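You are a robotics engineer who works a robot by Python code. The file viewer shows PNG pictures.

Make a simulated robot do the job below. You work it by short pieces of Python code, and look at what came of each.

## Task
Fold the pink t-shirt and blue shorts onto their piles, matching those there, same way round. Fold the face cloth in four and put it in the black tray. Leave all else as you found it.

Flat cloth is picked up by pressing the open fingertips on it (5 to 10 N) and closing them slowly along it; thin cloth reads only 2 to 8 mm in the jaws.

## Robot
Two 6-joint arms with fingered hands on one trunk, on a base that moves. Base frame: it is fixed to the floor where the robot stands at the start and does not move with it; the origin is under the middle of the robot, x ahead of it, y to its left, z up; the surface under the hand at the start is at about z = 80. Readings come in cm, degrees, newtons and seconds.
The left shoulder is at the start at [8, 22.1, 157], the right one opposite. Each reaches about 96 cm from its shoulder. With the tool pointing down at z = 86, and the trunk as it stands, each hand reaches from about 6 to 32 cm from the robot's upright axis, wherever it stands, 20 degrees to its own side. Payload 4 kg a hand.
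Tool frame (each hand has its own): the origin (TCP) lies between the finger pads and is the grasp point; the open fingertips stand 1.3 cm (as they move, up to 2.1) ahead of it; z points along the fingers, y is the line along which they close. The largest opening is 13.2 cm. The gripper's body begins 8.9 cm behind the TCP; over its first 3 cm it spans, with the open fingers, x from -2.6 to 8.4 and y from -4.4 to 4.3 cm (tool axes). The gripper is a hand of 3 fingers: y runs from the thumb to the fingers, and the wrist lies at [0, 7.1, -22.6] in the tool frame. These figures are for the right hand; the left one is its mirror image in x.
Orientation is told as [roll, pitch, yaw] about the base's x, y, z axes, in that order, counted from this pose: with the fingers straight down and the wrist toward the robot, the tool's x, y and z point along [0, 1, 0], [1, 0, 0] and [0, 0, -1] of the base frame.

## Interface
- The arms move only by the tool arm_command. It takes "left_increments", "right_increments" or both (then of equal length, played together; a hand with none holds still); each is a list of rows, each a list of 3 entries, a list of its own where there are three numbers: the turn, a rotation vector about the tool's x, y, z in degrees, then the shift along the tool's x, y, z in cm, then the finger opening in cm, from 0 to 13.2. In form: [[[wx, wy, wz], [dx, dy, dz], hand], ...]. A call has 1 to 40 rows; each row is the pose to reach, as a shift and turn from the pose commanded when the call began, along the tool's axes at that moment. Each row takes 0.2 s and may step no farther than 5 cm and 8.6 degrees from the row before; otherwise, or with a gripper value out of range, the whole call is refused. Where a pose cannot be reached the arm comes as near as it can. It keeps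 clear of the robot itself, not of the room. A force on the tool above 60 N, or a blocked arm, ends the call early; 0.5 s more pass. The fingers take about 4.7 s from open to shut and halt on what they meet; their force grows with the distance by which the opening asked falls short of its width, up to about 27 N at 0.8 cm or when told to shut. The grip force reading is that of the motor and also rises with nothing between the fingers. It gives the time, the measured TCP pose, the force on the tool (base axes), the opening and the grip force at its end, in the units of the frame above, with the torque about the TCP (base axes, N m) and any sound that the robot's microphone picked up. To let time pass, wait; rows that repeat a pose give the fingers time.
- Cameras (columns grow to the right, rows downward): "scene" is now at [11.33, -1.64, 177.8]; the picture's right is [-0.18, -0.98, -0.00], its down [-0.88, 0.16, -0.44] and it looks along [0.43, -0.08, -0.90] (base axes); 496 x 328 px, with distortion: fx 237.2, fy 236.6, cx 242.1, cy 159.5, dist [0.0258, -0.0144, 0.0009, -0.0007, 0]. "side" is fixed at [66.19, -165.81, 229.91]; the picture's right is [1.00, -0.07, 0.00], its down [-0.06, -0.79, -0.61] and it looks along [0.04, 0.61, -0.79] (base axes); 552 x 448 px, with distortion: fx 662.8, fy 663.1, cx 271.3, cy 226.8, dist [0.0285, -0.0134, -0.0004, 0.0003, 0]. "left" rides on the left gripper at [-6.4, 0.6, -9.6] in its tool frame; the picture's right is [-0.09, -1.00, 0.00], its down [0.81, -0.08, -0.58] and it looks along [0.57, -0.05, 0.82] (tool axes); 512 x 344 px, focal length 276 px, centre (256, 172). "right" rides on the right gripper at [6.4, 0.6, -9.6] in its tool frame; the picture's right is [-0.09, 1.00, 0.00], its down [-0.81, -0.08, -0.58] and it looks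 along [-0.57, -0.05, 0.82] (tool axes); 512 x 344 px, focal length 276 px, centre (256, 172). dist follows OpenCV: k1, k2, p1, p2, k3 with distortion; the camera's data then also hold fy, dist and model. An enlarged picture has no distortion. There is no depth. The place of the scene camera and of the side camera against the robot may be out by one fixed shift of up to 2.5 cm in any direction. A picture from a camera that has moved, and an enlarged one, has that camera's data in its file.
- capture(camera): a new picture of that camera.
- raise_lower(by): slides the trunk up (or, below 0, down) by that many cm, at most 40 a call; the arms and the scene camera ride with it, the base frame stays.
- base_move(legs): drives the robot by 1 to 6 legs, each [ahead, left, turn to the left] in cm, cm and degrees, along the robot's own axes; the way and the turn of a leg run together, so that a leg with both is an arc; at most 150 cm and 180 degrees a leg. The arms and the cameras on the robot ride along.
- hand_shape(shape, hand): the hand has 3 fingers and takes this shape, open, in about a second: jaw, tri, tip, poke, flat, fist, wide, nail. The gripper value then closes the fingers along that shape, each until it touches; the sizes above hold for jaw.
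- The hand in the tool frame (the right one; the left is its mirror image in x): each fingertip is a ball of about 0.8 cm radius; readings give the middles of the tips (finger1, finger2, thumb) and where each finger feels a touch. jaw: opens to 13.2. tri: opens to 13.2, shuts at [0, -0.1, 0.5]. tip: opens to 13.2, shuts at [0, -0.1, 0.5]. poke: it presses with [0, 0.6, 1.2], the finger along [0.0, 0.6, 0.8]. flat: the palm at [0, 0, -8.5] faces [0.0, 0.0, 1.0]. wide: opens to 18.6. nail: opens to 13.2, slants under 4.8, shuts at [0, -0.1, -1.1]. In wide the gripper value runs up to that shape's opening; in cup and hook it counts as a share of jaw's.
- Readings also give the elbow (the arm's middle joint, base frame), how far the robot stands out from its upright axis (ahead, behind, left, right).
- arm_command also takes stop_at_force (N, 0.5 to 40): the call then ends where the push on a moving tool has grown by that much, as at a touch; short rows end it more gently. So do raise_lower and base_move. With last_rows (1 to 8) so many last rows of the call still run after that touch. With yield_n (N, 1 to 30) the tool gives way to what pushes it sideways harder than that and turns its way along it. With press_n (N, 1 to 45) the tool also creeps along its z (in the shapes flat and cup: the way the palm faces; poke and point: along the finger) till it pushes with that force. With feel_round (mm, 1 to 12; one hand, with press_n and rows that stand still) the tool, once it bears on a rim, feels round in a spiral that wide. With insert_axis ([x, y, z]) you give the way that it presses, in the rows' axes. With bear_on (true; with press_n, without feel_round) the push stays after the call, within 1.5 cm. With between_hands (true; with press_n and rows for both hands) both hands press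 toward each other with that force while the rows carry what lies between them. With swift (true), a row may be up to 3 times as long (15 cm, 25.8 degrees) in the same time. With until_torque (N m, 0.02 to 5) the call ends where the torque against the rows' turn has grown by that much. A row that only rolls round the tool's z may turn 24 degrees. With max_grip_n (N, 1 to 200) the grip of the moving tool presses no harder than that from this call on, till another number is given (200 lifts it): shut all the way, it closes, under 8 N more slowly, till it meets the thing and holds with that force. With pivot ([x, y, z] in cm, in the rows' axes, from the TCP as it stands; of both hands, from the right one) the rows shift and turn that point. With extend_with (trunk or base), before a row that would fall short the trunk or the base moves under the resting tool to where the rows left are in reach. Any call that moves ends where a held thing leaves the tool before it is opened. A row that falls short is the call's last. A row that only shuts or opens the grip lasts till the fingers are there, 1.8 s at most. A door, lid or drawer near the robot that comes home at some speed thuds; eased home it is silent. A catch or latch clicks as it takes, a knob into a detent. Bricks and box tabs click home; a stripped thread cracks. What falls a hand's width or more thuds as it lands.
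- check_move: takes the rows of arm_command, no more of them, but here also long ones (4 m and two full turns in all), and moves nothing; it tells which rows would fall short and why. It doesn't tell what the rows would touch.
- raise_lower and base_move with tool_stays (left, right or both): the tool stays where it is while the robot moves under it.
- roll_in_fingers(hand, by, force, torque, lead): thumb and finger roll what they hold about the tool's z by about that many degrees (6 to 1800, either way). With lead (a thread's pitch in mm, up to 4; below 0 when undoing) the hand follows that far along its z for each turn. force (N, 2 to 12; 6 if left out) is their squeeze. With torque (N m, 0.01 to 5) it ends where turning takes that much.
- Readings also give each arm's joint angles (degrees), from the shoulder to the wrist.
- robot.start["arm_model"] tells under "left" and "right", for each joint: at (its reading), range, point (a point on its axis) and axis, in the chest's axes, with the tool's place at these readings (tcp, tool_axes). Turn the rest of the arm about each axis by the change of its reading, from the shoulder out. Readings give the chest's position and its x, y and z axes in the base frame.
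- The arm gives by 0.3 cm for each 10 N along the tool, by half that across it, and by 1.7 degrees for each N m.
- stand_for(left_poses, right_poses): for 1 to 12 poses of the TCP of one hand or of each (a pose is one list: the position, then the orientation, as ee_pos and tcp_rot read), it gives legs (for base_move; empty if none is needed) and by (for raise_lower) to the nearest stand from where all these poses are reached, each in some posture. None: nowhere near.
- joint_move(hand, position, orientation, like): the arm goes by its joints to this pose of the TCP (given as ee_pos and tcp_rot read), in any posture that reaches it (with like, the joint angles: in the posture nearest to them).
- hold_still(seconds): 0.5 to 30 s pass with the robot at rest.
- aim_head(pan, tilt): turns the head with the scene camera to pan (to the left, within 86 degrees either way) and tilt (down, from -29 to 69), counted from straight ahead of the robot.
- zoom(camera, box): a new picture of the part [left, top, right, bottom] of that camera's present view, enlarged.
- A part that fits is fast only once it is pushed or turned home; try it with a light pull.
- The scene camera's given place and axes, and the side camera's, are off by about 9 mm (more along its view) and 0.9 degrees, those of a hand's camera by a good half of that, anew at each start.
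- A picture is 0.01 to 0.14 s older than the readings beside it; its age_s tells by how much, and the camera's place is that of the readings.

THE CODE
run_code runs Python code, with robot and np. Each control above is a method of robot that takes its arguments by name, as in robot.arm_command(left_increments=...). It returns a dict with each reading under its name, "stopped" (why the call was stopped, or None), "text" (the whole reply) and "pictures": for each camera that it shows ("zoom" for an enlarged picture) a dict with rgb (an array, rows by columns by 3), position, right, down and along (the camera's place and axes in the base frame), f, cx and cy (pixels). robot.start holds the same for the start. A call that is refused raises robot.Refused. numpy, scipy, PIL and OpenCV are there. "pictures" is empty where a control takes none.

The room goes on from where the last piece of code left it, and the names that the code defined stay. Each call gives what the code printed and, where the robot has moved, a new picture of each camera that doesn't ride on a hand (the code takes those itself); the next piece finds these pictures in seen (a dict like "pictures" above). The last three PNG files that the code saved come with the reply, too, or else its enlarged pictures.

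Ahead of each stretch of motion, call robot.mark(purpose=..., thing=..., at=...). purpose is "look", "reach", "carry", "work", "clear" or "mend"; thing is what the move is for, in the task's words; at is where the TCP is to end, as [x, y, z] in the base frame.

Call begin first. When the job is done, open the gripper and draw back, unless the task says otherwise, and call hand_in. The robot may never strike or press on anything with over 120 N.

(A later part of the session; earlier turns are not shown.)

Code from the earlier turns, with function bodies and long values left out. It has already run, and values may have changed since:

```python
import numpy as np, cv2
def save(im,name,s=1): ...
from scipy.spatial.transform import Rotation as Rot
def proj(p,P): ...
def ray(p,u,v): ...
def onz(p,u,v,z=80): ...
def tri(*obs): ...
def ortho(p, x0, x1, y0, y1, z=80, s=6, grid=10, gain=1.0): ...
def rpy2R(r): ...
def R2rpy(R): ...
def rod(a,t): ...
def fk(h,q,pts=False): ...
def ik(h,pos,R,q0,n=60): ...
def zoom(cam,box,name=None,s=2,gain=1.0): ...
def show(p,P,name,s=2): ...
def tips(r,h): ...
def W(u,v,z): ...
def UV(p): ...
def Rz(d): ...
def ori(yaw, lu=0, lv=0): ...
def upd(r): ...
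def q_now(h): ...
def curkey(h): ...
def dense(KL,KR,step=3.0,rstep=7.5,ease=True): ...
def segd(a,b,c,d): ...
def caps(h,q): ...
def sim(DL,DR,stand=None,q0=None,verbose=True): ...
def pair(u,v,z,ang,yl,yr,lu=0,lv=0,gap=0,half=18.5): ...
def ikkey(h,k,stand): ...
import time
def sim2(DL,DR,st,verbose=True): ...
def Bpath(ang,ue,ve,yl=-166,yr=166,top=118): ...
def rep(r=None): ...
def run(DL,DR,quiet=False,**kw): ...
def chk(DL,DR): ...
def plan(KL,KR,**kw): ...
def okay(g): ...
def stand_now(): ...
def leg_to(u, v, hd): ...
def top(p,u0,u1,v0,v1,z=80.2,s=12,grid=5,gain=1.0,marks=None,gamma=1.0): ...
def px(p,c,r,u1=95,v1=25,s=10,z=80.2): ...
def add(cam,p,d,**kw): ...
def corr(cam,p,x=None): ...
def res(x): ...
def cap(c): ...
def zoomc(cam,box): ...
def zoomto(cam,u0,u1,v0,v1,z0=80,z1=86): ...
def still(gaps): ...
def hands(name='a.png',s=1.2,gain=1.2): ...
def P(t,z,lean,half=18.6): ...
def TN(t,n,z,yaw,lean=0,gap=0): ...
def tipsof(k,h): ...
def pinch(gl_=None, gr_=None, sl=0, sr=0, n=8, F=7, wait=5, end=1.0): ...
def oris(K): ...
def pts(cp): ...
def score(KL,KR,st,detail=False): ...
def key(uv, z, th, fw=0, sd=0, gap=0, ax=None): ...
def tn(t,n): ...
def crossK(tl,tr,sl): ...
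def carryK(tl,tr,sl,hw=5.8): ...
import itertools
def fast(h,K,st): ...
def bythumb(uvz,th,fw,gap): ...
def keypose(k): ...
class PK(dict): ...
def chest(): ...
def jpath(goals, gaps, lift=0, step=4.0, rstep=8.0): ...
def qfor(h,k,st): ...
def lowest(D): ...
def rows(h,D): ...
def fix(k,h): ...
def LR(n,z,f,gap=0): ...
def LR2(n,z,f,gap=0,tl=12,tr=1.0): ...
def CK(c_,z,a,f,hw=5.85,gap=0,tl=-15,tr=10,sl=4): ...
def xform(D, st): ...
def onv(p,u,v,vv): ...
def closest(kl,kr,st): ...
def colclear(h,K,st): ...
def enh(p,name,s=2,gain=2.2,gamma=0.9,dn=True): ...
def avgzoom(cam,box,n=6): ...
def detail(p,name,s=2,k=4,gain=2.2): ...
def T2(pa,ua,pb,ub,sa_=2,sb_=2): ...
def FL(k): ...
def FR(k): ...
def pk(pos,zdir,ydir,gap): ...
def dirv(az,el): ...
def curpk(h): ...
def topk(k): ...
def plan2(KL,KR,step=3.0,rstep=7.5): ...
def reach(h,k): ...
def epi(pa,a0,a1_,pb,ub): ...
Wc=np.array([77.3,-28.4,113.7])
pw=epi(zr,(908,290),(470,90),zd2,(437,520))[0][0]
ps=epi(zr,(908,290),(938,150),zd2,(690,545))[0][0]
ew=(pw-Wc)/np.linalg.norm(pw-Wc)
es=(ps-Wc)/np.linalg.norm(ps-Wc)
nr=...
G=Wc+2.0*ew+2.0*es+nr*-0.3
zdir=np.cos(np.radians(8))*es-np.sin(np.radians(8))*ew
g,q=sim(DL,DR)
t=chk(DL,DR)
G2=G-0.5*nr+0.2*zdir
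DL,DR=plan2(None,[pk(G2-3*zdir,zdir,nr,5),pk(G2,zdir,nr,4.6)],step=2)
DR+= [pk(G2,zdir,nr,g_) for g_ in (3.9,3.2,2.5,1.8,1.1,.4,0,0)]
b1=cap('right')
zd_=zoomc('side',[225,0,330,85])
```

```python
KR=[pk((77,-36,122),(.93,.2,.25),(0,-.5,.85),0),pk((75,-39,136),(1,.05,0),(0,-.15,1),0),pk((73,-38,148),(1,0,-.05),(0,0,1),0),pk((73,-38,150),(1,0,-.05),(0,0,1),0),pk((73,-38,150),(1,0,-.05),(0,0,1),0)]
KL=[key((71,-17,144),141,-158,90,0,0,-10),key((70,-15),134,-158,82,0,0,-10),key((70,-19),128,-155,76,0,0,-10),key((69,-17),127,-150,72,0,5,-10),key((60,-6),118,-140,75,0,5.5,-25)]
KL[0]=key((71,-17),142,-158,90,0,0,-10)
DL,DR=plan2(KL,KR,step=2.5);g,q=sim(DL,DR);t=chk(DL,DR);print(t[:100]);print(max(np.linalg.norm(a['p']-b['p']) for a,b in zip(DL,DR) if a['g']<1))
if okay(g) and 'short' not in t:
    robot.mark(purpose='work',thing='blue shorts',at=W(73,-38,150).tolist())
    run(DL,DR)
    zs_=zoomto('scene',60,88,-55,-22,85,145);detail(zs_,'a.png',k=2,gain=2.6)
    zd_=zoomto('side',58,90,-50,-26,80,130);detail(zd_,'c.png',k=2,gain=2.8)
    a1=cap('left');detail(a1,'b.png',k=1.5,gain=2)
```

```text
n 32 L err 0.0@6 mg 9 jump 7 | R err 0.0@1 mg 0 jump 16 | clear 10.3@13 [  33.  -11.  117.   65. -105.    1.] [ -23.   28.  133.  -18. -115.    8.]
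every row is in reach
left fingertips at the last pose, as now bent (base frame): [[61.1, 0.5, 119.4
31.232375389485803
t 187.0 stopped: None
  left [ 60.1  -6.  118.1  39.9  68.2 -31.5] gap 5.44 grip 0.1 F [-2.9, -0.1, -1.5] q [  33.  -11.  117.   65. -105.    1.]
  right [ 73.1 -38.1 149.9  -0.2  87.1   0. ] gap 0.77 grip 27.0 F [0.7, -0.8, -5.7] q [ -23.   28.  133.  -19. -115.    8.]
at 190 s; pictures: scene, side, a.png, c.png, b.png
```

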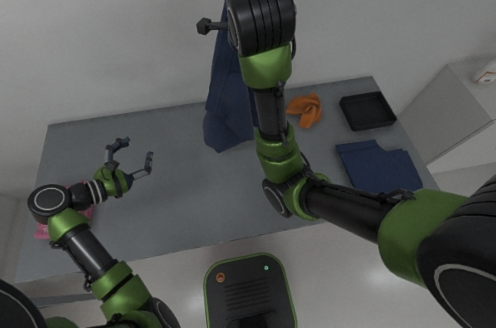

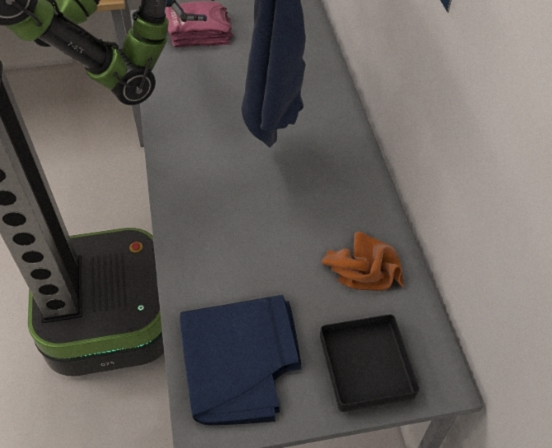

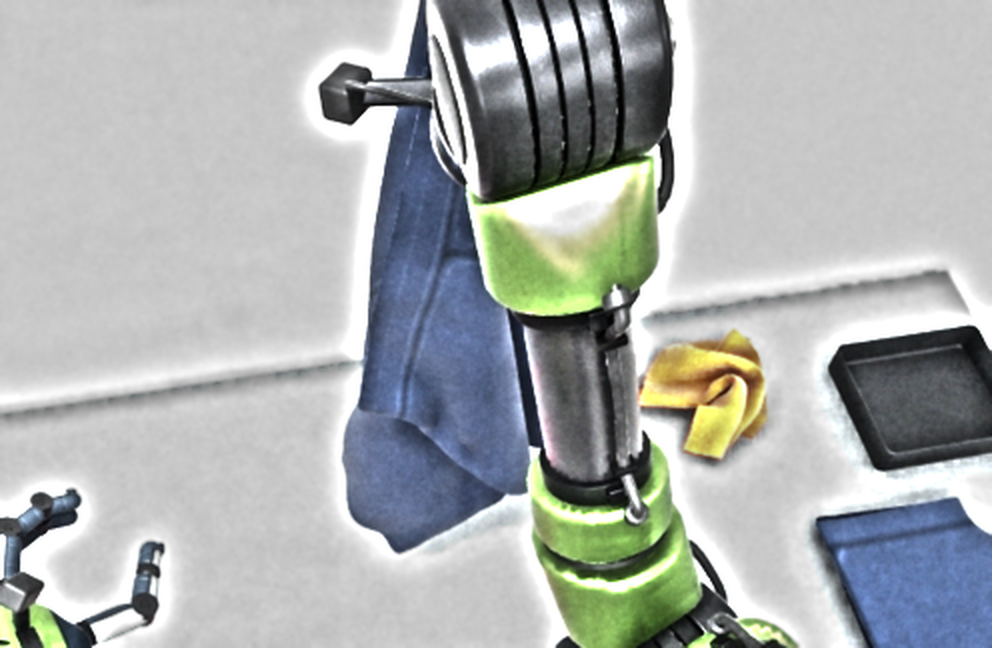

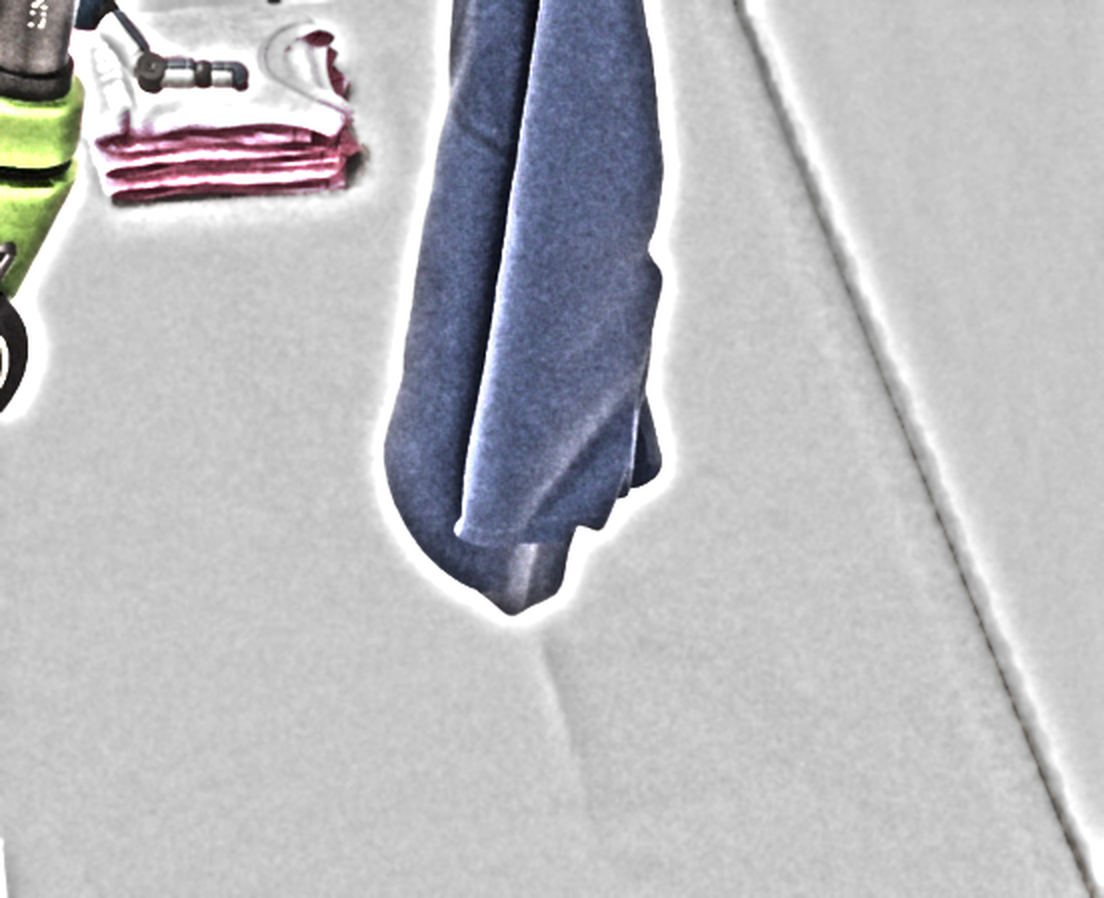

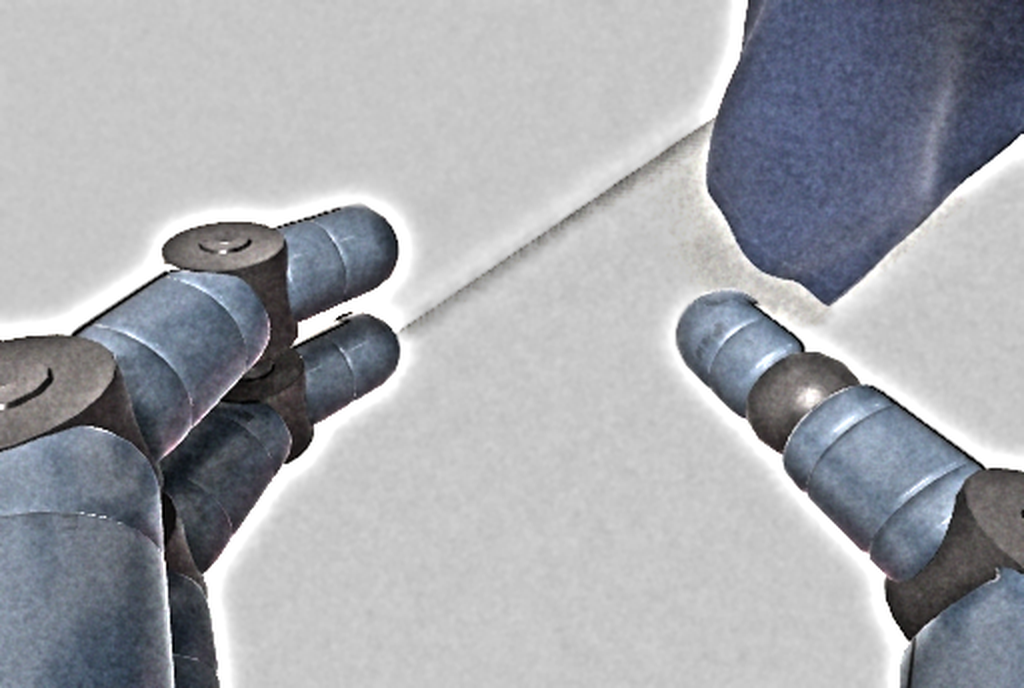

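```python
b1=cap('right');enh(b1,'b.png',gain=2)
zs2=avgzoom('scene',[190,60,265,155],3);detail(zs2,'a.png',k=2,gain=2.8)
zd2=zoomc('side',[235,0,320,70]);detail(zd2,'c.png',k=2,gain=2.8)
for zz in (111,113,115,117): print(zz,UV(onz(zs_,357/2,408/2,zz)),UV(onz(zs_,402/2,418/2,zz)))
```

```text
111 [ 74.9 -26.8 111. ] [ 72.9 -31.  111. ]
113 [ 73.3 -26.9 113. ] [ 71.4 -31.  113. ]
115 [ 71.8 -27.  115. ] [ 69.9 -30.9 115. ]
117 [ 70.3 -27.1 117. ] [ 68.4 -30.9 117. ]
at 195 s; pictures: b.png, a.png, c.png
```

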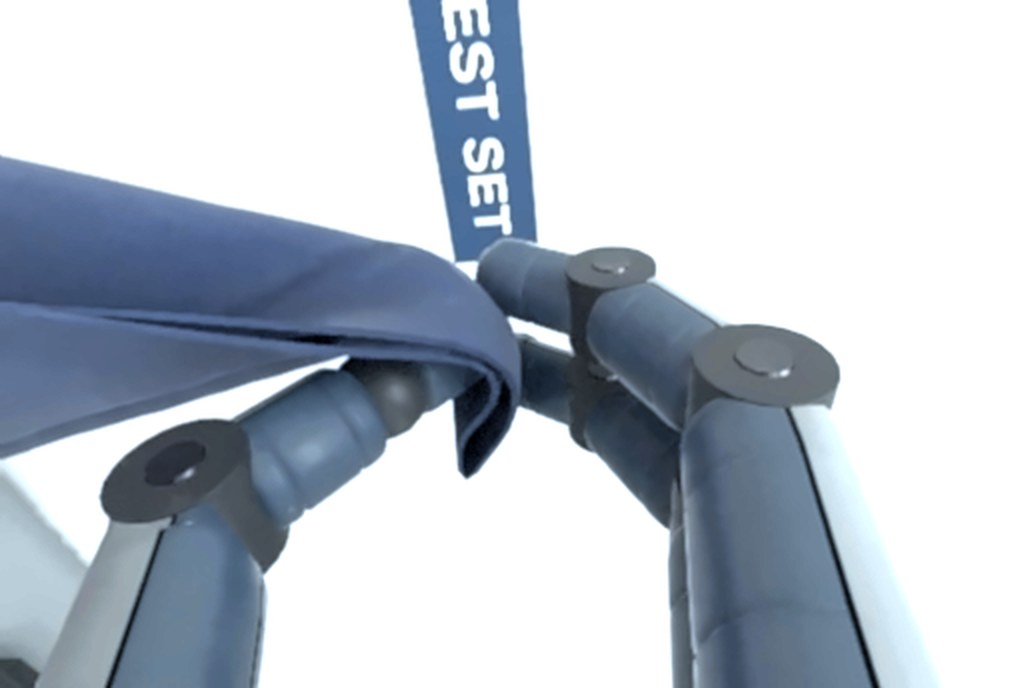

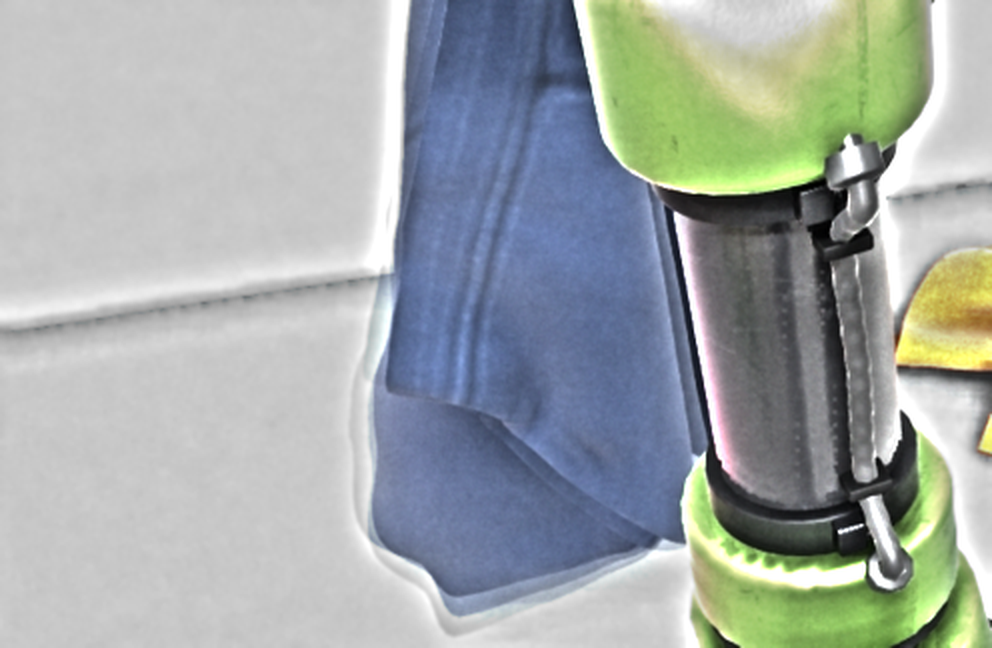

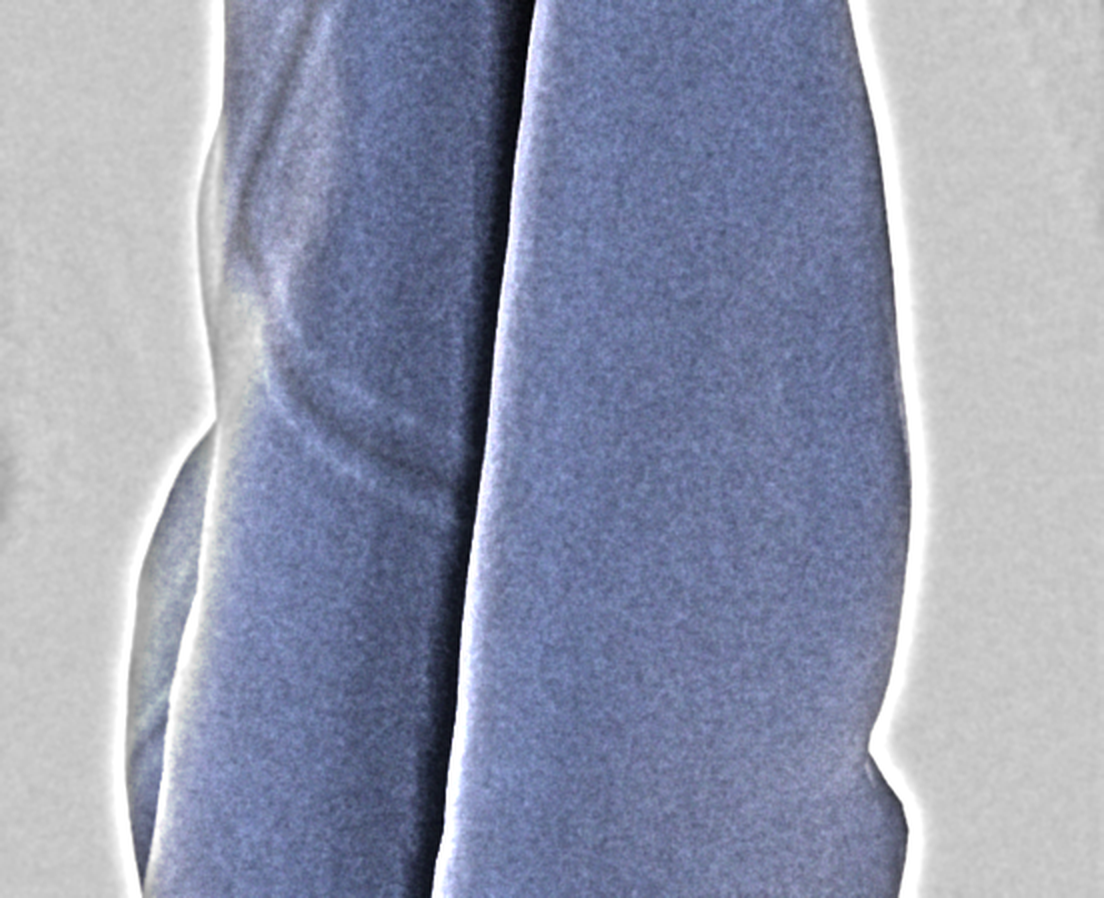

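```python
kv=pk((68,-15,114),dirv(-70,0),dirv(-160,0),5.5)
DL,DR=plan2([kv],None,step=3);g,q=sim(DL,DR)
if okay(g):
    robot.mark(purpose='reach',thing='blue shorts other waist corner',at=W(72,-29,115).tolist())
    run(DL,None)
    a1=cap('left');zs2=zoomc('scene',[190,60,265,155]);detail(a1,'b.png',k=1.5,gain=2.2);detail(zs2,'a.png',k=2,gain=2.8)
```

```text
n 26 L err 8.3@25 mg 0 jump 10 | R err 0.0@0 mg 99 jump 0 | clear 27.3@0 [  18.    1.   84.   95.  -49. -172.] [ -23.   28.  133.  -19. -115.    8.]
at 195 s; pictures: none, as the robot has not moved
```

```python
for az in (-45,-60,-75,-90):
    for el in (-15,0,15,30):
        z_=dirv(az,el);print(az,el,'out',reach('left',pk((72,-29,115),z_,dirv(az-90,0),5)),'in',reach('left',pk((72,-29,115),z_,dirv(az+90,0),5)))
print(q_now('left'))
```

```text
-45 -15 out (array([-18.,  -4., 101., -37., -22., -62.]), np.float64(0.0), 46) in (array([ -1.,   9.,  86.,  78., -86.,  15.]), np.float64(0.0), 29)
-45 0 out (array([ -17.,   -4.,   91., -105.,  -12.,   15.]), np.float64(0.0), 56) in (array([ -0.,   9.,  76.,  90., -85.,  -5.]), np.float64(0.0), 30)
-45 15 out (array([ -18.,   -1.,   77., -151.,  -28.,   71.]), np.float64(0.0), 13) in (array([ -1.,  13.,  60., 102., -89., -27.]), np.float64(0.0), 26)
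-45 30 out (array([-19.,   7.,  58.,  22.,  51., -91.]), np.float64(0.0), 56) in (array([ -3.,  25.,  31., 111., -99., -54.]), np.float64(0.0), 16)
-60 -15 out (array([  -9.,   -1.,   97.,   30.,  -20., -130.]), np.float64(0.0), 42) in (array([   1.,   18.,   73.,   78., -102.,    8.]), np.float64(0.0), 13)
-60 0 out (array([ -8.,  -1.,  87., -74.,  13., -16.]), np.float64(0.0), 60) in (array([   2.,   19.,   61.,   88., -102.,  -10.]), np.float64(0.0), 13)
-60 15 out (array([ -9.,   2.,  73., -22.,  27., -58.]), np.float64(0.0), 68) in (array([   1.,   26.,   41.,   96., -106.,  -31.]), np.float64(0.0), 9)
-60 30 out (array([-12.,  10.,  54.,  -6.,  49., -64.]), np.float64(0.0), 52) in (array([  -1.,   30.,   27.,  103., -113.,  -48.]), np.float64(2.6), 2)
-75 -15 out (array([  -3.,    6.,   90.,   62.,  -35., -163.]), np.float64(0.0), 9) in (array([   2.,   29.,   55.,   75., -115.,   -2.]), np.float64(0.6), 0)
-75 0 out (array([ -2.,   6.,  79.,  97., -34., 172.]), np.float64(0.0), 0) in (array([   2.,   34.,   38.,   81., -115.,  -21.]), np.float64(0.7), 0)
-75 15 out (array([ -3.,   9.,  65., -51.,  41., -31.]), np.float64(0.0), 63) in (array([   2.,   35.,   27.,   86., -115.,  -35.]), np.float64(2.2), 0)
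-75 30 out (array([ -6.,  17.,  44., -28.,  57., -43.]), np.float64(0.0), 42) in (array([  -0.,   45.,    2.,   90., -115.,  -57.]), np.float64(6.3), 0)
-90 -15 out (array([   1.,   14.,   79.,   73.,  -52., -172.]), np.float64(2.7), 0) in (array([   0.,   57.,    4.,   56., -115.,  -33.]), np.float64(2.0), 0)
-90 0 out (array([  2.,  16.,  66.,  96., -52., 170.]), np.float64(0.0), 2) in (array([   2.,   42.,   27.,   70., -115.,  -28.]), np.float64(4.6), 0)
-90 15 out (array([  1.,  20.,  50., 118., -58., 157.]), np.float64(0.0), 15) in (array([   1.,   38.,   27.,   79., -115.,  -34.]), np.float64(8.2), 0)
-90 30 out (array([ -2.,  35.,  12., -41.,  77., -38.]), np.float64(0.1), 10) in (array([   0.,   35.,   27.,   89., -115.,  -39.]), np.float64(12.4), 0)
[  32.8  -11.   117.4   65.1 -104.9    1. ]
at 195 s; pictures: none, as the robot has not moved
```

```python
kv=pk((73,-16,111),dirv(-90,15),dirv(180,0),5.5);print(reach('left',kv))
C,Rc=chest();qv,e_,mg=ik('left',Rc.T@(kv['p']-C),Rc.T@kv['R'],[1,20,50,118,-58,157]);print(qv,e_)
DL,DR=jpath({'left':[qv]},{'left':5.5});g,q=sim(DL,DR);print(np.array([UV(k['p']) for k in DL[::3]]));t=chk(DL,None);print(t[:100])
if okay(g) and 'short' not in t and e_<.1 and min(UV(k['p'])[1] for k in DL)>-21:
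    robot.mark(purpose='reach',thing='blue shorts other waist corner',at=W(72,-29,115).tolist())
    run(DL,None)
    a1=cap('left');zs2=zoomc('scene',[190,60,265,155]);detail(a1,'b.png',k=1.5,gain=2.2);detail(zs2,'a.png',k=2,gain=2.8)
```

```text
(array([ 16.,  41.,   5., 116., -80., 141.]), np.float64(1.0), 3)
[ 15.74  33.8   19.77 114.66 -76.83 147.81] 0.9909710332872241
n 29 L err 0.0@0 mg 10 jump 5 | R err 0.0@0 mg 99 jump 0 | clear 27.3@0 [ 16.  34.  20. 115. -77. 148.] [ -23.   28.  133.  -19. -115.    8.]
[[ 60.2  -5.7 117.7]
 [ 63.   -5.2 113.7]
 [ 65.1  -5.4 109.8]
 [ 66.5  -6.5 106.5]
 [ 67.3  -8.2 104.3]
 [ 67.7 -10.4 103.5]
 [ 68.1 -12.6 104. ]
 [ 68.8 -14.5 105.9]
 [ 70.2 -15.7 108.5]
 [ 72.1 -16.1 111.3]]
every row is in reach
left fingertips at the last pose, as now bent (base frame): [[70.4, -9.5, 110.
at 198 s; pictures: scene, side
```

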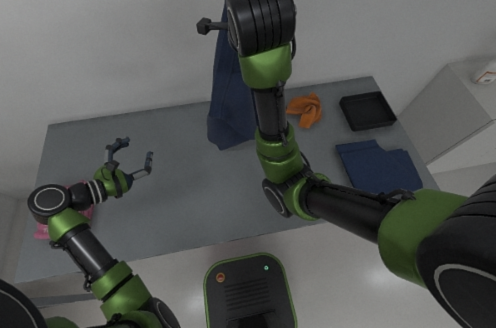

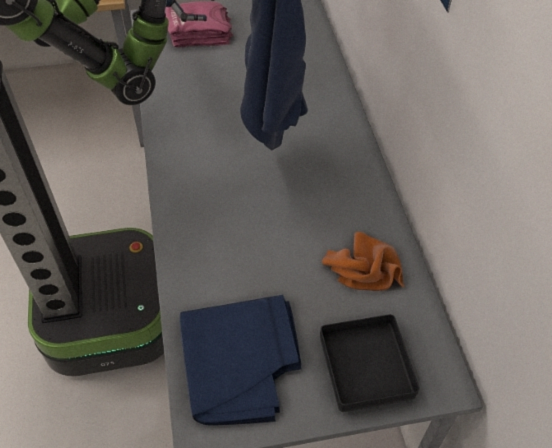

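```python
kv=pk((71,-17.5,113.5),dirv(-88,12),dirv(182,0),5.5)
qv,e_,mg=ik('left',Rc.T@(kv['p']-C),Rc.T@kv['R'],[1,20,50,118,-58,157]);print(qv,e_)
DL,DR=jpath({'left':[qv]},{'left':5.5});g,q=sim(DL,DR)
if okay(g) and e_<.1 and min(UV(k['p'])[1] for k in DL)>-21:
    robot.mark(purpose='reach',thing='blue shorts other waist corner',at=W(72,-29,115).tolist())
    run(DL,None)
    a1=cap('left');zs2=zoomc('scene',[190,60,265,155]);detail(a1,'b.png',k=1.5,gain=2.2);detail(zs2,'a.png',k=2,gain=2.8)
```

```text
[ 14.88  19.99  49.24 109.45 -68.17 160.97] 0.0028804752395985315
n 29 L err 0.0@0 mg 11 jump 6 | R err 0.0@0 mg 99 jump 0 | clear 27.0@28 [ 15.  20.  49. 109. -68. 161.] [ -23.   28.  133.  -19. -115.    8.]
t 204.9 stopped: None
  left [  71.   -17.5  113.4  181.6    3.  -102.1] gap 5.44 grip 0.0 F [-2.0, 0.9, -2.8] q [ 15.  19.  50. 109. -69. 161.]
  right [ 73.1 -38.1 149.9  -0.2  87.1   0. ] gap 0.77 grip 27.2 F [0.8, -0.7, -5.4] q [ -23.   28.  134.  -19. -115.    8.]
at 206 s; pictures: scene, side, b.png, a.png
```

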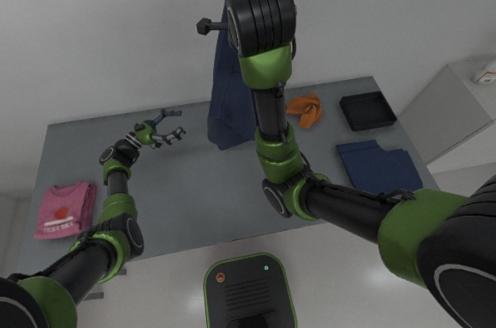

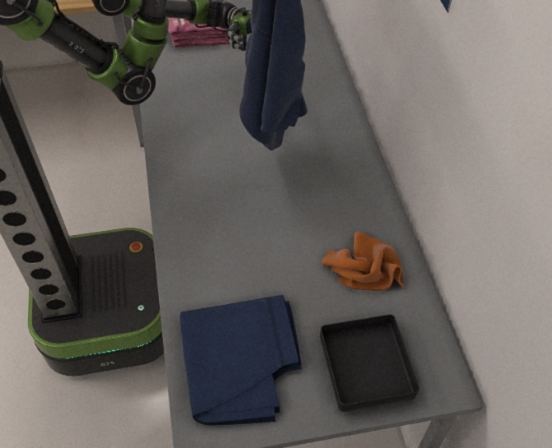

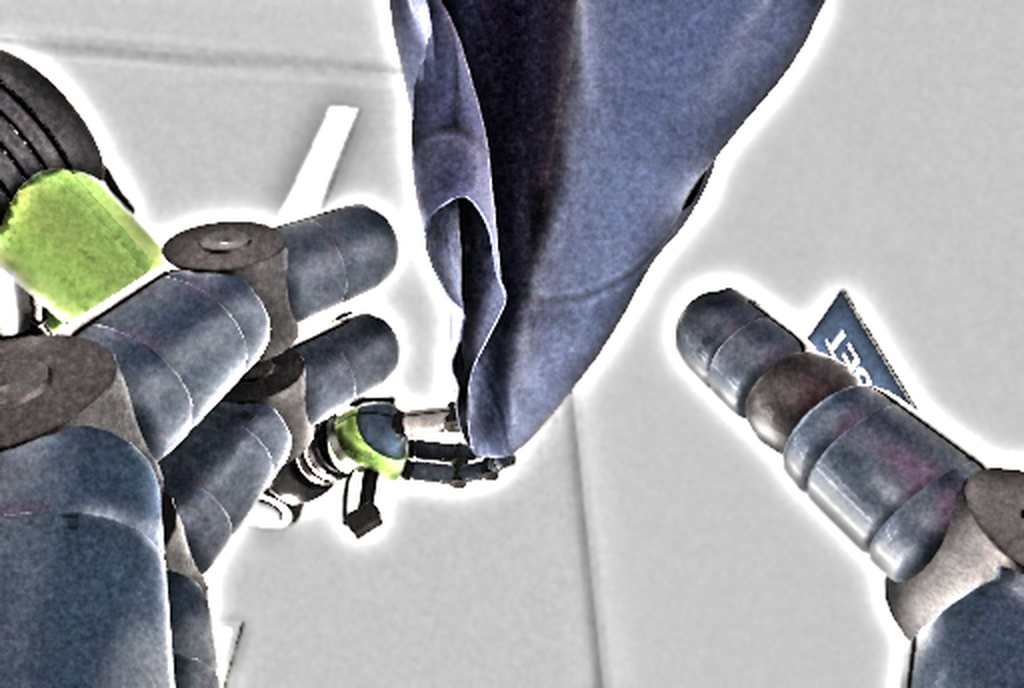

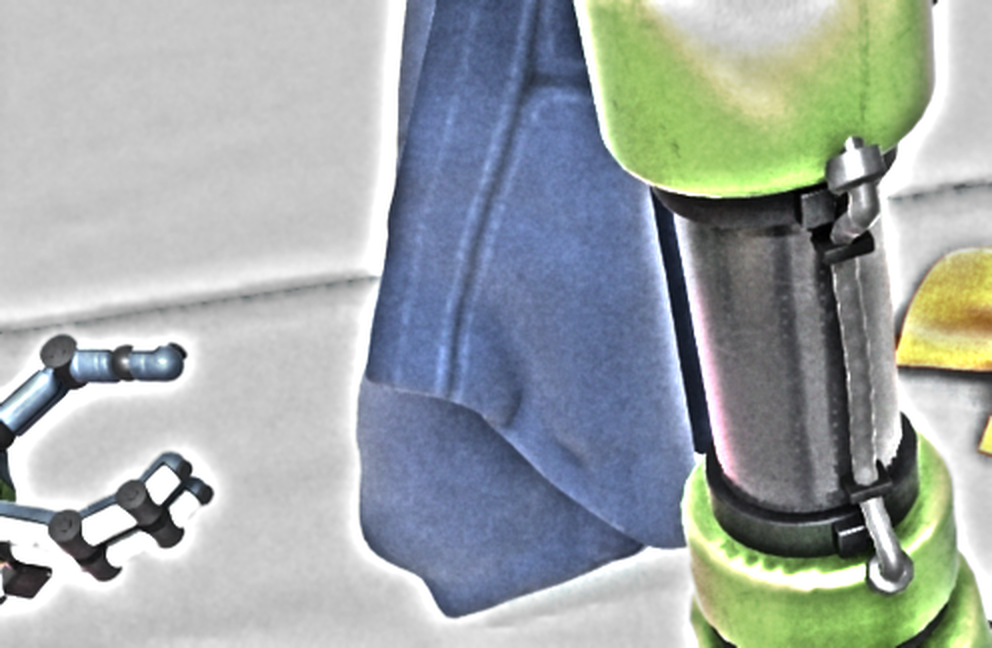

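```python
for ua in ((462,197),(432,215),(485,215)): print(ua,T2(a1,ua,zs2,(365,380)))
print('seam',T2(a1,(445,135),zs2,(447,398)))
ims=[]
for i in range(4):
    p_=cap('left');ims.append(p_['rgb'][0:250,170:330]);time.sleep(.25)
save(np.clip(np.hstack(ims)*2.2,0,255),'a.png',2)
```

```text
(462, 197) (array([ 69.2, -27.3, 117.3]), np.float64(0.19))
(432, 215) (array([ 68.3, -27.4, 118.3]), np.float64(0.35))
(485, 215) (array([ 69.7, -27.1, 117.4]), np.float64(0.31))
seam (array([ 68.2, -30.9, 116.7]), np.float64(0.03))
at 206 s; pictures: a.png
```

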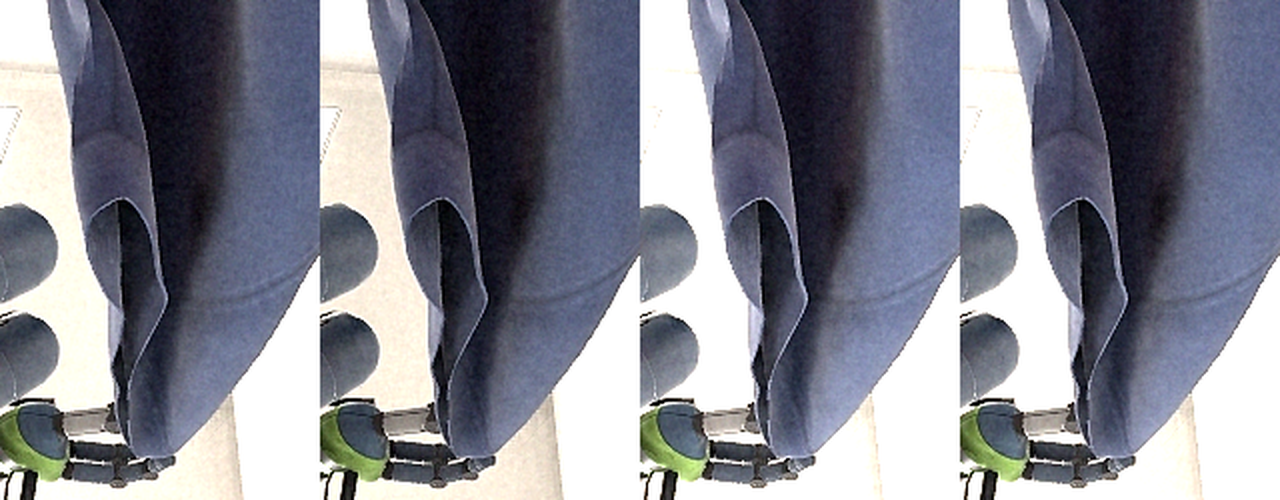

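```python
G=np.array([68.7,-30.5,119.4]);z_=dirv(-96,9);y_=dirv(174,0)
print(reach('left',pk(G,z_,y_,5)))
DL,DR=plan2([pk(G-6.5*z_,z_,y_,5.5),pk(G,z_,y_,5.2)],None,step=2.2)
DL+=[pk(G,z_,y_,g_) for g_ in (4.5,3.9,3.2,2.5,1.8,1.1,.4,0,0)]
g,q=sim(DL,None)
if okay(g):
    run(DL,None)
    a1=cap('left');zs2=zoomc('scene',[170,60,265,155]);detail(a1,'b.png',k=1.5,gain=2.2);detail(zs2,'a.png',k=2,gain=2.8)
```

```text
(array([  0.,  14.,  71., 102., -57., 172.]), np.float64(1.6), 0)
n 18 L err 1.7@7 mg 0 jump 4 | R err 0.0@0 mg 99 jump 0 | clear 23.8@11 [  0.  14.  71. 102. -57. 172.] [ -23.   28.  134.  -19. -115.    8.]
at 206 s; pictures: none, as the robot has not moved
```

```python
z_=dirv(-95,18);y_=dirv(175,0)
DL,DR=plan2([pk(G-6.5*z_,z_,y_,5.5),pk(G,z_,y_,5.2)],None,step=2.2)
DL+=[pk(G,z_,y_,g_) for g_ in (4.5,3.9,3.2,2.5,1.8,1.1,.4,0,0)]
g,q=sim(DL,None)
if okay(g):
    run(DL,None)
    a1=cap('left');zs2=zoomc('scene',[170,60,265,155]);detail(a1,'b.png',k=1.5,gain=2.2);detail(zs2,'a.png',k=2,gain=2.8)
```

```text
n 18 L err 0.0@0 mg 3 jump 3 | R err 0.0@0 mg 99 jump 0 | clear 23.5@8 [ -1.  14.  64. 114. -58. 169.] [ -23.   28.  134.  -19. -115.    8.]
t 210.1 stopped: None
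  left [  68.8  -30.6  119.4  175.6   -8.7 -107.7] gap 1.22 grip 26.9 F [-2.5, 2.6, -2.8] q [ -1.  13.  66. 114. -58. 169.]
  right [ 73.1 -38.1 149.9  -0.3  87.1  -0.1] gap 0.77 grip 26.8 F [0.7, -0.6, -5.8] q [ -23.   28.  134.  -19. -115.    8.]
at 211 s; pictures: scene, side, b.png, a.png
```

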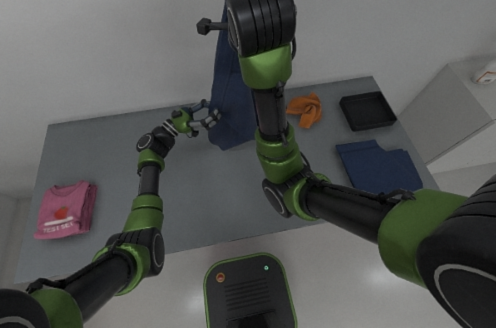

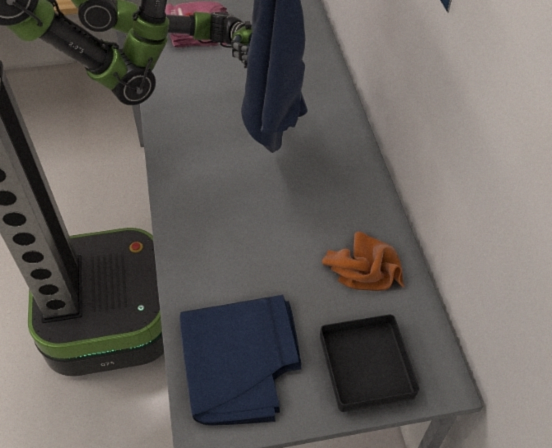

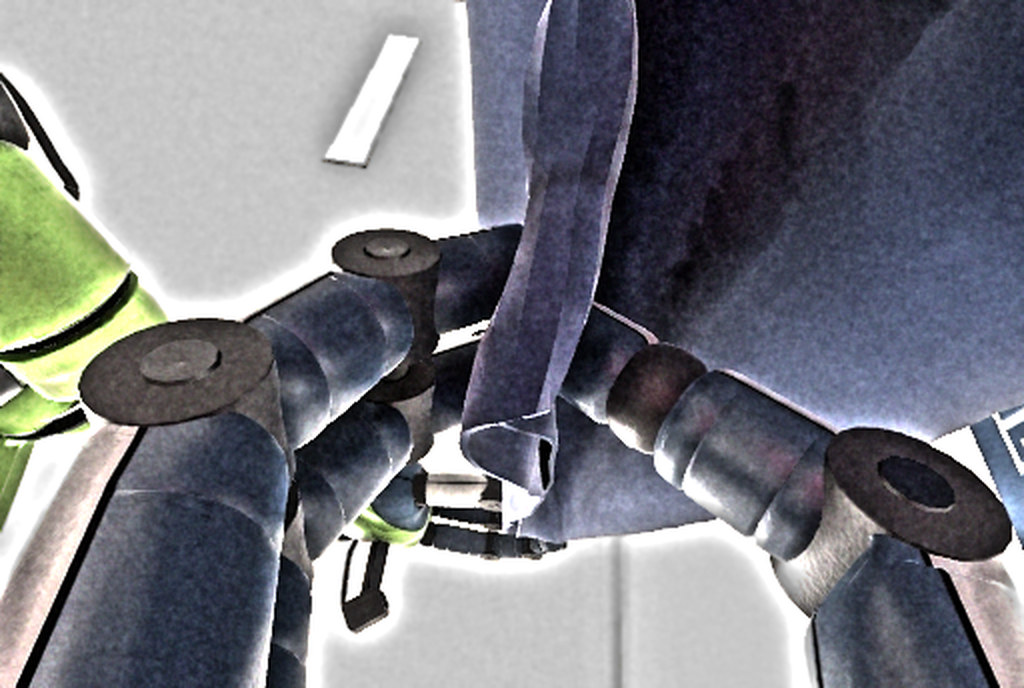

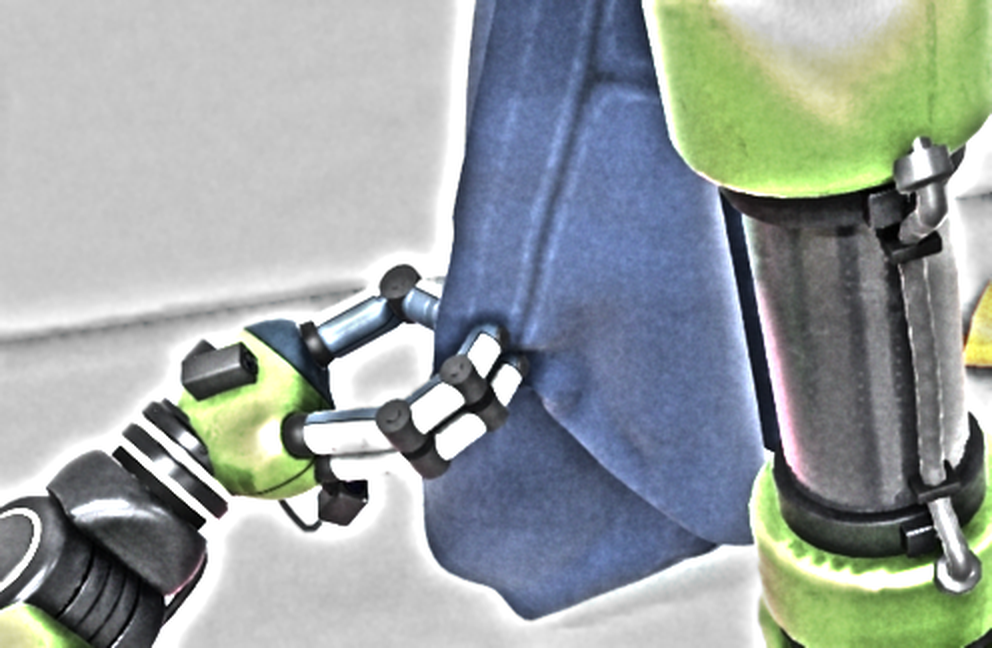

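```python
def foldK(phi,cen,th_w,th_h,sl=0,pw=11,ph=16,lean=22,n=7):
    X=dirv(phi,0)[:2];Y=dirv(phi+90,0)[:2];Kw=[];Kh=[]
    for a in np.linspace(0,1,n):
        c_=np.cos(np.pi*a);s_=np.sin(np.pi*a)
        Kw.append(key(cen+21*X+(1+15*c_)*Y,81.5+2*a+pw*s_,phi+th_w,lean*a,-sl,0,phi+90))
        Kh.append(key(cen-21*X+(1+26*c_)*Y,81.5+2*a+ph*s_,phi+th_h,lean*a,-sl,0,phi+90))
    return Kw,Kh
def best1(h,Kopts,st):
    b=None
    for tag,K in Kopts:
        m,cp,q=fast(h,K,st);E=(cp[0][1]-np.array([st[0],st[1],0]))@Rz(st[2])
        cc=np.hypot(np.maximum(0,np.maximum(E[:,0]+8,-23-E[:,0])),np.maximum(0,abs(E[:,1])-7)).min()
        s=min(m.min(),3*(cc-12))
        if b is None or s>b[0]: b=(s,tag,K)
    return b
t0=time.time();out=[]
for phi in (-20,0,20):
    cen=np.array([38.5+24*np.cos(np.radians(phi))+30.5*abs(np.sin(np.radians(phi))),0])
    KW=[(th,foldK(phi,cen,th,th)[0]) for th in (-90,-65,65,90)];KH=[(th,foldK(phi,cen,th,th)[1]) for th in (-90,-65,65,90)]
    for ub,vb,hd,H in itertools.product((14,22),(-45,-30,-15,0,15,30,45),(-60,-30,0,30,60),(135,143,150)):
        st=(ub,vb,hd,H)
        for hw,hh in (('left','right'),('right','left')):
            if (hw=='left' and hd>0) or (hw=='right' and hd<0): continue
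            a=best1(hw,KW,st)
            if a[0]<-8: continue
            b=best1(hh,KH,st)
            if b[0]<-15: continue
            s=score(*((a[2],b[2]) if hw=='left' else (b[2],a[2])),st)
            out.append((round(min(a[0],b[0],s),1),phi,st,hw,a[1],b[1],round(a[0]),round(b[0])))
out.sort(key=lambda x:-x[0]);print(time.time()-t0)
for o in out[:12]:print(o)
```

```text
1.135993242263794
(np.float64(1.0), -20, (22, -30, 60, 135), 'right', 90, 65, 12, 1)
(np.float64(-2.3), 0, (22, 15, -60, 150), 'left', -90, 65, 15, 3)
(np.float64(-2.4), 0, (22, 30, -60, 135), 'left', -90, -65, 8, -2)
(np.float64(-4.6), 20, (22, 15, -60, 143), 'left', -90, -65, 11, 3)
(np.float64(-5.9), 0, (22, -30, 60, 135), 'right', 90, 65, 22, -2)
(np.float64(-7.1), 20, (22, 15, -30, 135), 'left', -65, -65, -7, -3)
(np.float64(-8.6), -20, (22, -15, 60, 135), 'right', 90, 65, 15, 0)
(np.float64(-9.4), 0, (22, 30, -60, 143), 'left', -65, -65, -3, 8)
(np.float64(-10.0), -20, (22, -15, 30, 143), 'right', 65, 65, -7, 1)
(np.float64(-10.0), -20, (22, -15, 60, 150), 'right', 65, 65, 8, -3)
(np.float64(-10.8), 0, (22, -30, 60, 150), 'right', 65, 65, -7, 7)
(np.float64(-10.8), 0, (22, 15, -30, 143), 'left', -65, 65, -3, -11)
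at 211 s; pictures: none, as the robot has not moved
```

```python
pl0,pr0=curkey('left')[:3],curkey('right')[:3]
def spread(a):
    cen=(pl0+pr0)/2*(1-a)+np.array([70,-25,133.])*a
    v0=(pr0-pl0)/np.linalg.norm(pr0-pl0);v1=np.array([0,-1.,0]);om=np.arccos(v0@v1)
    vv=(np.sin((1-a)*om)*v0+np.sin(a*om)*v1)/np.sin(om)*(31.4+.7*a*a)/2
    el=18-88*a;zl_=dirv(-95,el)+[0.45*a,0,0]
    return pk(cen-vv,zl_,dirv(175-10*a,0),0),pk(cen+vv,dirv(0,-3-9*a),(0,0,1),0)
Ks=[spread(a) for a in (.2,.4,.6,.8,1)]
DL,DR=plan2([k[0] for k in Ks],[k[1] for k in Ks],step=1.8,rstep=5);g,q=sim(DL,DR)
if okay(g):
    robot.mark(purpose='work',thing='blue shorts',at=W(70,-9,133).tolist())
    run(DL,DR)
    zs_=zoomto('scene',62,78,-58,8,85,135);detail(zs_,'a.png',k=2,gain=2.6)
    zd_=zoomto('side',55,85,-60,0,82,125);detail(zd_,'c.png',k=2,gain=2.8)
    hands('b.png',gain=2)
```

```text
n 22 L err 11.9@10 mg 0 jump 7 | R err 0.2@3 mg 0 jump 1 | clear 23.9@21 [ 10.  17. 127.  29. -81. 172.] [ -19.    6.  132.  -12. -102.   13.]
at 211 s; pictures: none, as the robot has not moved
```

```python
def spread(a,fw,ya):
    cen=(pl0+pr0)/2*(1-a)+np.array([70,-25,133.])*a
    v0=(pr0-pl0)/np.linalg.norm(pr0-pl0);v1=np.array([0,-1.,0]);om=np.arccos(v0@v1)
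    vv=(np.sin((1-a)*om)*v0+np.sin(a*om)*v1)/np.sin(om)*(31.4+.7*a*a)/2
    el=18-83*a;zl_=dirv(-95,el)+[fw,0,0]
    return pk(cen-vv,zl_,dirv(ya,0),0),pk(cen+vv,dirv(0,-2-9*a),(0,0,1),0)
for a in (.2,.4,.6,.8,1):
    for fw,ya in ((0,175),(0,165),(-.15,165),(0,155),(.15,150)):
        k=spread(a,fw,ya)[0];q_,e_,mg=ik('left',Rc.T@(k['p']-C),Rc.T@k['R'],[5,14,90,70,-65,160]);print(a,fw,ya,q_.round(),round(e_,1),end=' | ')
    print()
```

```text
0.2 0 175 [  7.  13.  79.  90. -63. 172.] 5.8 | 0.2 0 165 [  7.  13.  79.  90. -63. 172.] 6.0 | 0.2 -0.15 165 [  7.  19.  71.  91. -71. 172.] 4.5 | 0.2 0 155 [  7.  13.  79.  90. -63. 172.] 6.2 | 0.2 0.15 150 [  7.   8.  86.  88. -53. 172.] 7.7 | 
0.4 0 175 [ 13.  16.  90.  72. -72. 172.] 10.4 | 0.4 0 165 [ 13.  15.  90.  74. -71. 172.] 8.7 | 0.4 -0.15 165 [ 13.  21.  82.  76. -79. 172.] 7.6 | 0.4 0 155 [ 13.  15.  89.  76. -71. 172.] 6.9 | 0.4 0.15 150 [ 13.  10.  96.  75. -63. 172.] 6.1 | 
0.6 0 175 [ 15.  20.  99.  57. -82. 172.] 12.5 | 0.6 0 165 [ 15.  20.  98.  61. -81. 172.] 9.5 | 0.6 -0.15 165 [ 15.  25.  91.  63. -88. 172.] 8.8 | 0.6 0 155 [ 16.  20.  98.  65. -81. 172.] 6.3 | 0.6 0.15 150 [ 16.  14. 104.  65. -73. 172.] 3.9 | 
0.8 0 175 [ 14.  27. 105.  44. -93. 172.] 12.5 | 0.8 0 165 [ 15.  26. 105.  49. -92. 172.] 8.8 | 0.8 -0.15 165 [ 14.  31.  97.  51. -98. 172.] 8.6 | 0.8 0 155 [ 16.  25. 104.  54. -91. 172.] 4.9 | 0.8 0.15 150 [ 16.  20. 110.  56. -84. 172.] 1.7 | 
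1 0 175 [  11.   33.  110.   30. -103.  172.] 10.3 | 1 0 165 [  12.   32.  109.   37. -102.  172.] 6.5 | 1 -0.15 165 [  11.   37.  102.   38. -108.  172.] 6.7 | 1 0 155 [  13.   32.  108.   43. -102.  172.] 2.6 | 1 0.15 150 [ 14.  27. 114.  46. -95. 171.] 0.0 |
at 211 s; pictures: none, as the robot has not moved
```

```python
def spread(a,fw,ya):
    cen=(pl0+pr0)/2*(1-a)+np.array([70,-25,133.])*a
    v0=(pr0-pl0)/np.linalg.norm(pr0-pl0);v1=np.array([0,-1.,0]);om=np.arccos(v0@v1)
    vv=(np.sin((1-a)*om)*v0+np.sin(a*om)*v1)/np.sin(om)*(31.4+.7*a*a)/2
    el=18-103*a;zl_=dirv(-95,el)+[fw,0,0];y0=dirv(175,0);y0-=zl_*(y0@zl_)/(zl_@zl_)
    y_=Rot.from_rotvec(np.radians(ya)*zl_/np.linalg.norm(zl_)).apply(y0)
    return pk(cen-vv,zl_,y_,0),pk(cen+vv,dirv(0,-2-9*a),(0,0,1),0)
Ks=[];qq=q_now('left')
for a in np.linspace(0,1,9)[1:]:
    for ya in range(0,70,2):
        k=spread(a,.25*a,ya);q_,e_,mg=ik('left',Rc.T@(k[0]['p']-C),Rc.T@k[0]['R'],qq)
        if e_<.05 and q_[5]<167: break
    print(round(a,2),ya,q_.round());Ks.append(k);qq=q_
DL,DR=plan2([k[0] for k in Ks],[k[1] for k in Ks],step=1.8,rstep=5);g,q=sim(DL,DR)
if okay(g):
    robot.mark(purpose='work',thing='blue shorts',at=W(70,-9,133).tolist())
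    run(DL,DR)
    zs_=zoomto('scene',62,78,-58,8,85,135);detail(zs_,'a.png',k=2,gain=2.6)
    zd_=zoomto('side',55,85,-60,0,82,125);detail(zd_,'c.png',k=2,gain=2.8)
    hands('b.png',gain=2)
```

```text
0.12 10 [  4.  12.  75. 104. -59. 166.]
0.25 16 [  9.  11.  85.  92. -62. 167.]
0.38 22 [ 12.  12.  93.  82. -67. 166.]
0.5 26 [ 14.  14. 101.  72. -73. 165.]
0.62 28 [ 14.  16. 107.  61. -79. 165.]
0.75 28 [ 13.  20. 113.  51. -86. 165.]
0.88 24 [  9.  23. 119.  37. -92. 166.]
1.0 16 [  4.  25. 123.  20. -96. 167.]
n 25 L err 0.0@0 mg 4 jump 6 | R err 0.0@22 mg 0 jump 1 | clear 22.2@24 [  4.  25. 123.  20. -96. 167.] [ -19.    5.  132.  -12. -100.   13.]
t 217.6 stopped: None
  left [ 70.   -9.  133.  159.4  13.6  -4.8] gap 0.83 grip 26.6 F [-0.6, -0.7, -0.6] q [  5.  25. 124.  20. -96. 167.]
  right [ 70.  -41.1 133.1   0.4  79.1   0.4] gap 0.77 grip 27.0 F [1.6, -0.3, -3.6] q [ -20.    5.  133.  -12. -100.   13.]
at 221 s; pictures: scene, side, a.png, c.png, b.png
```

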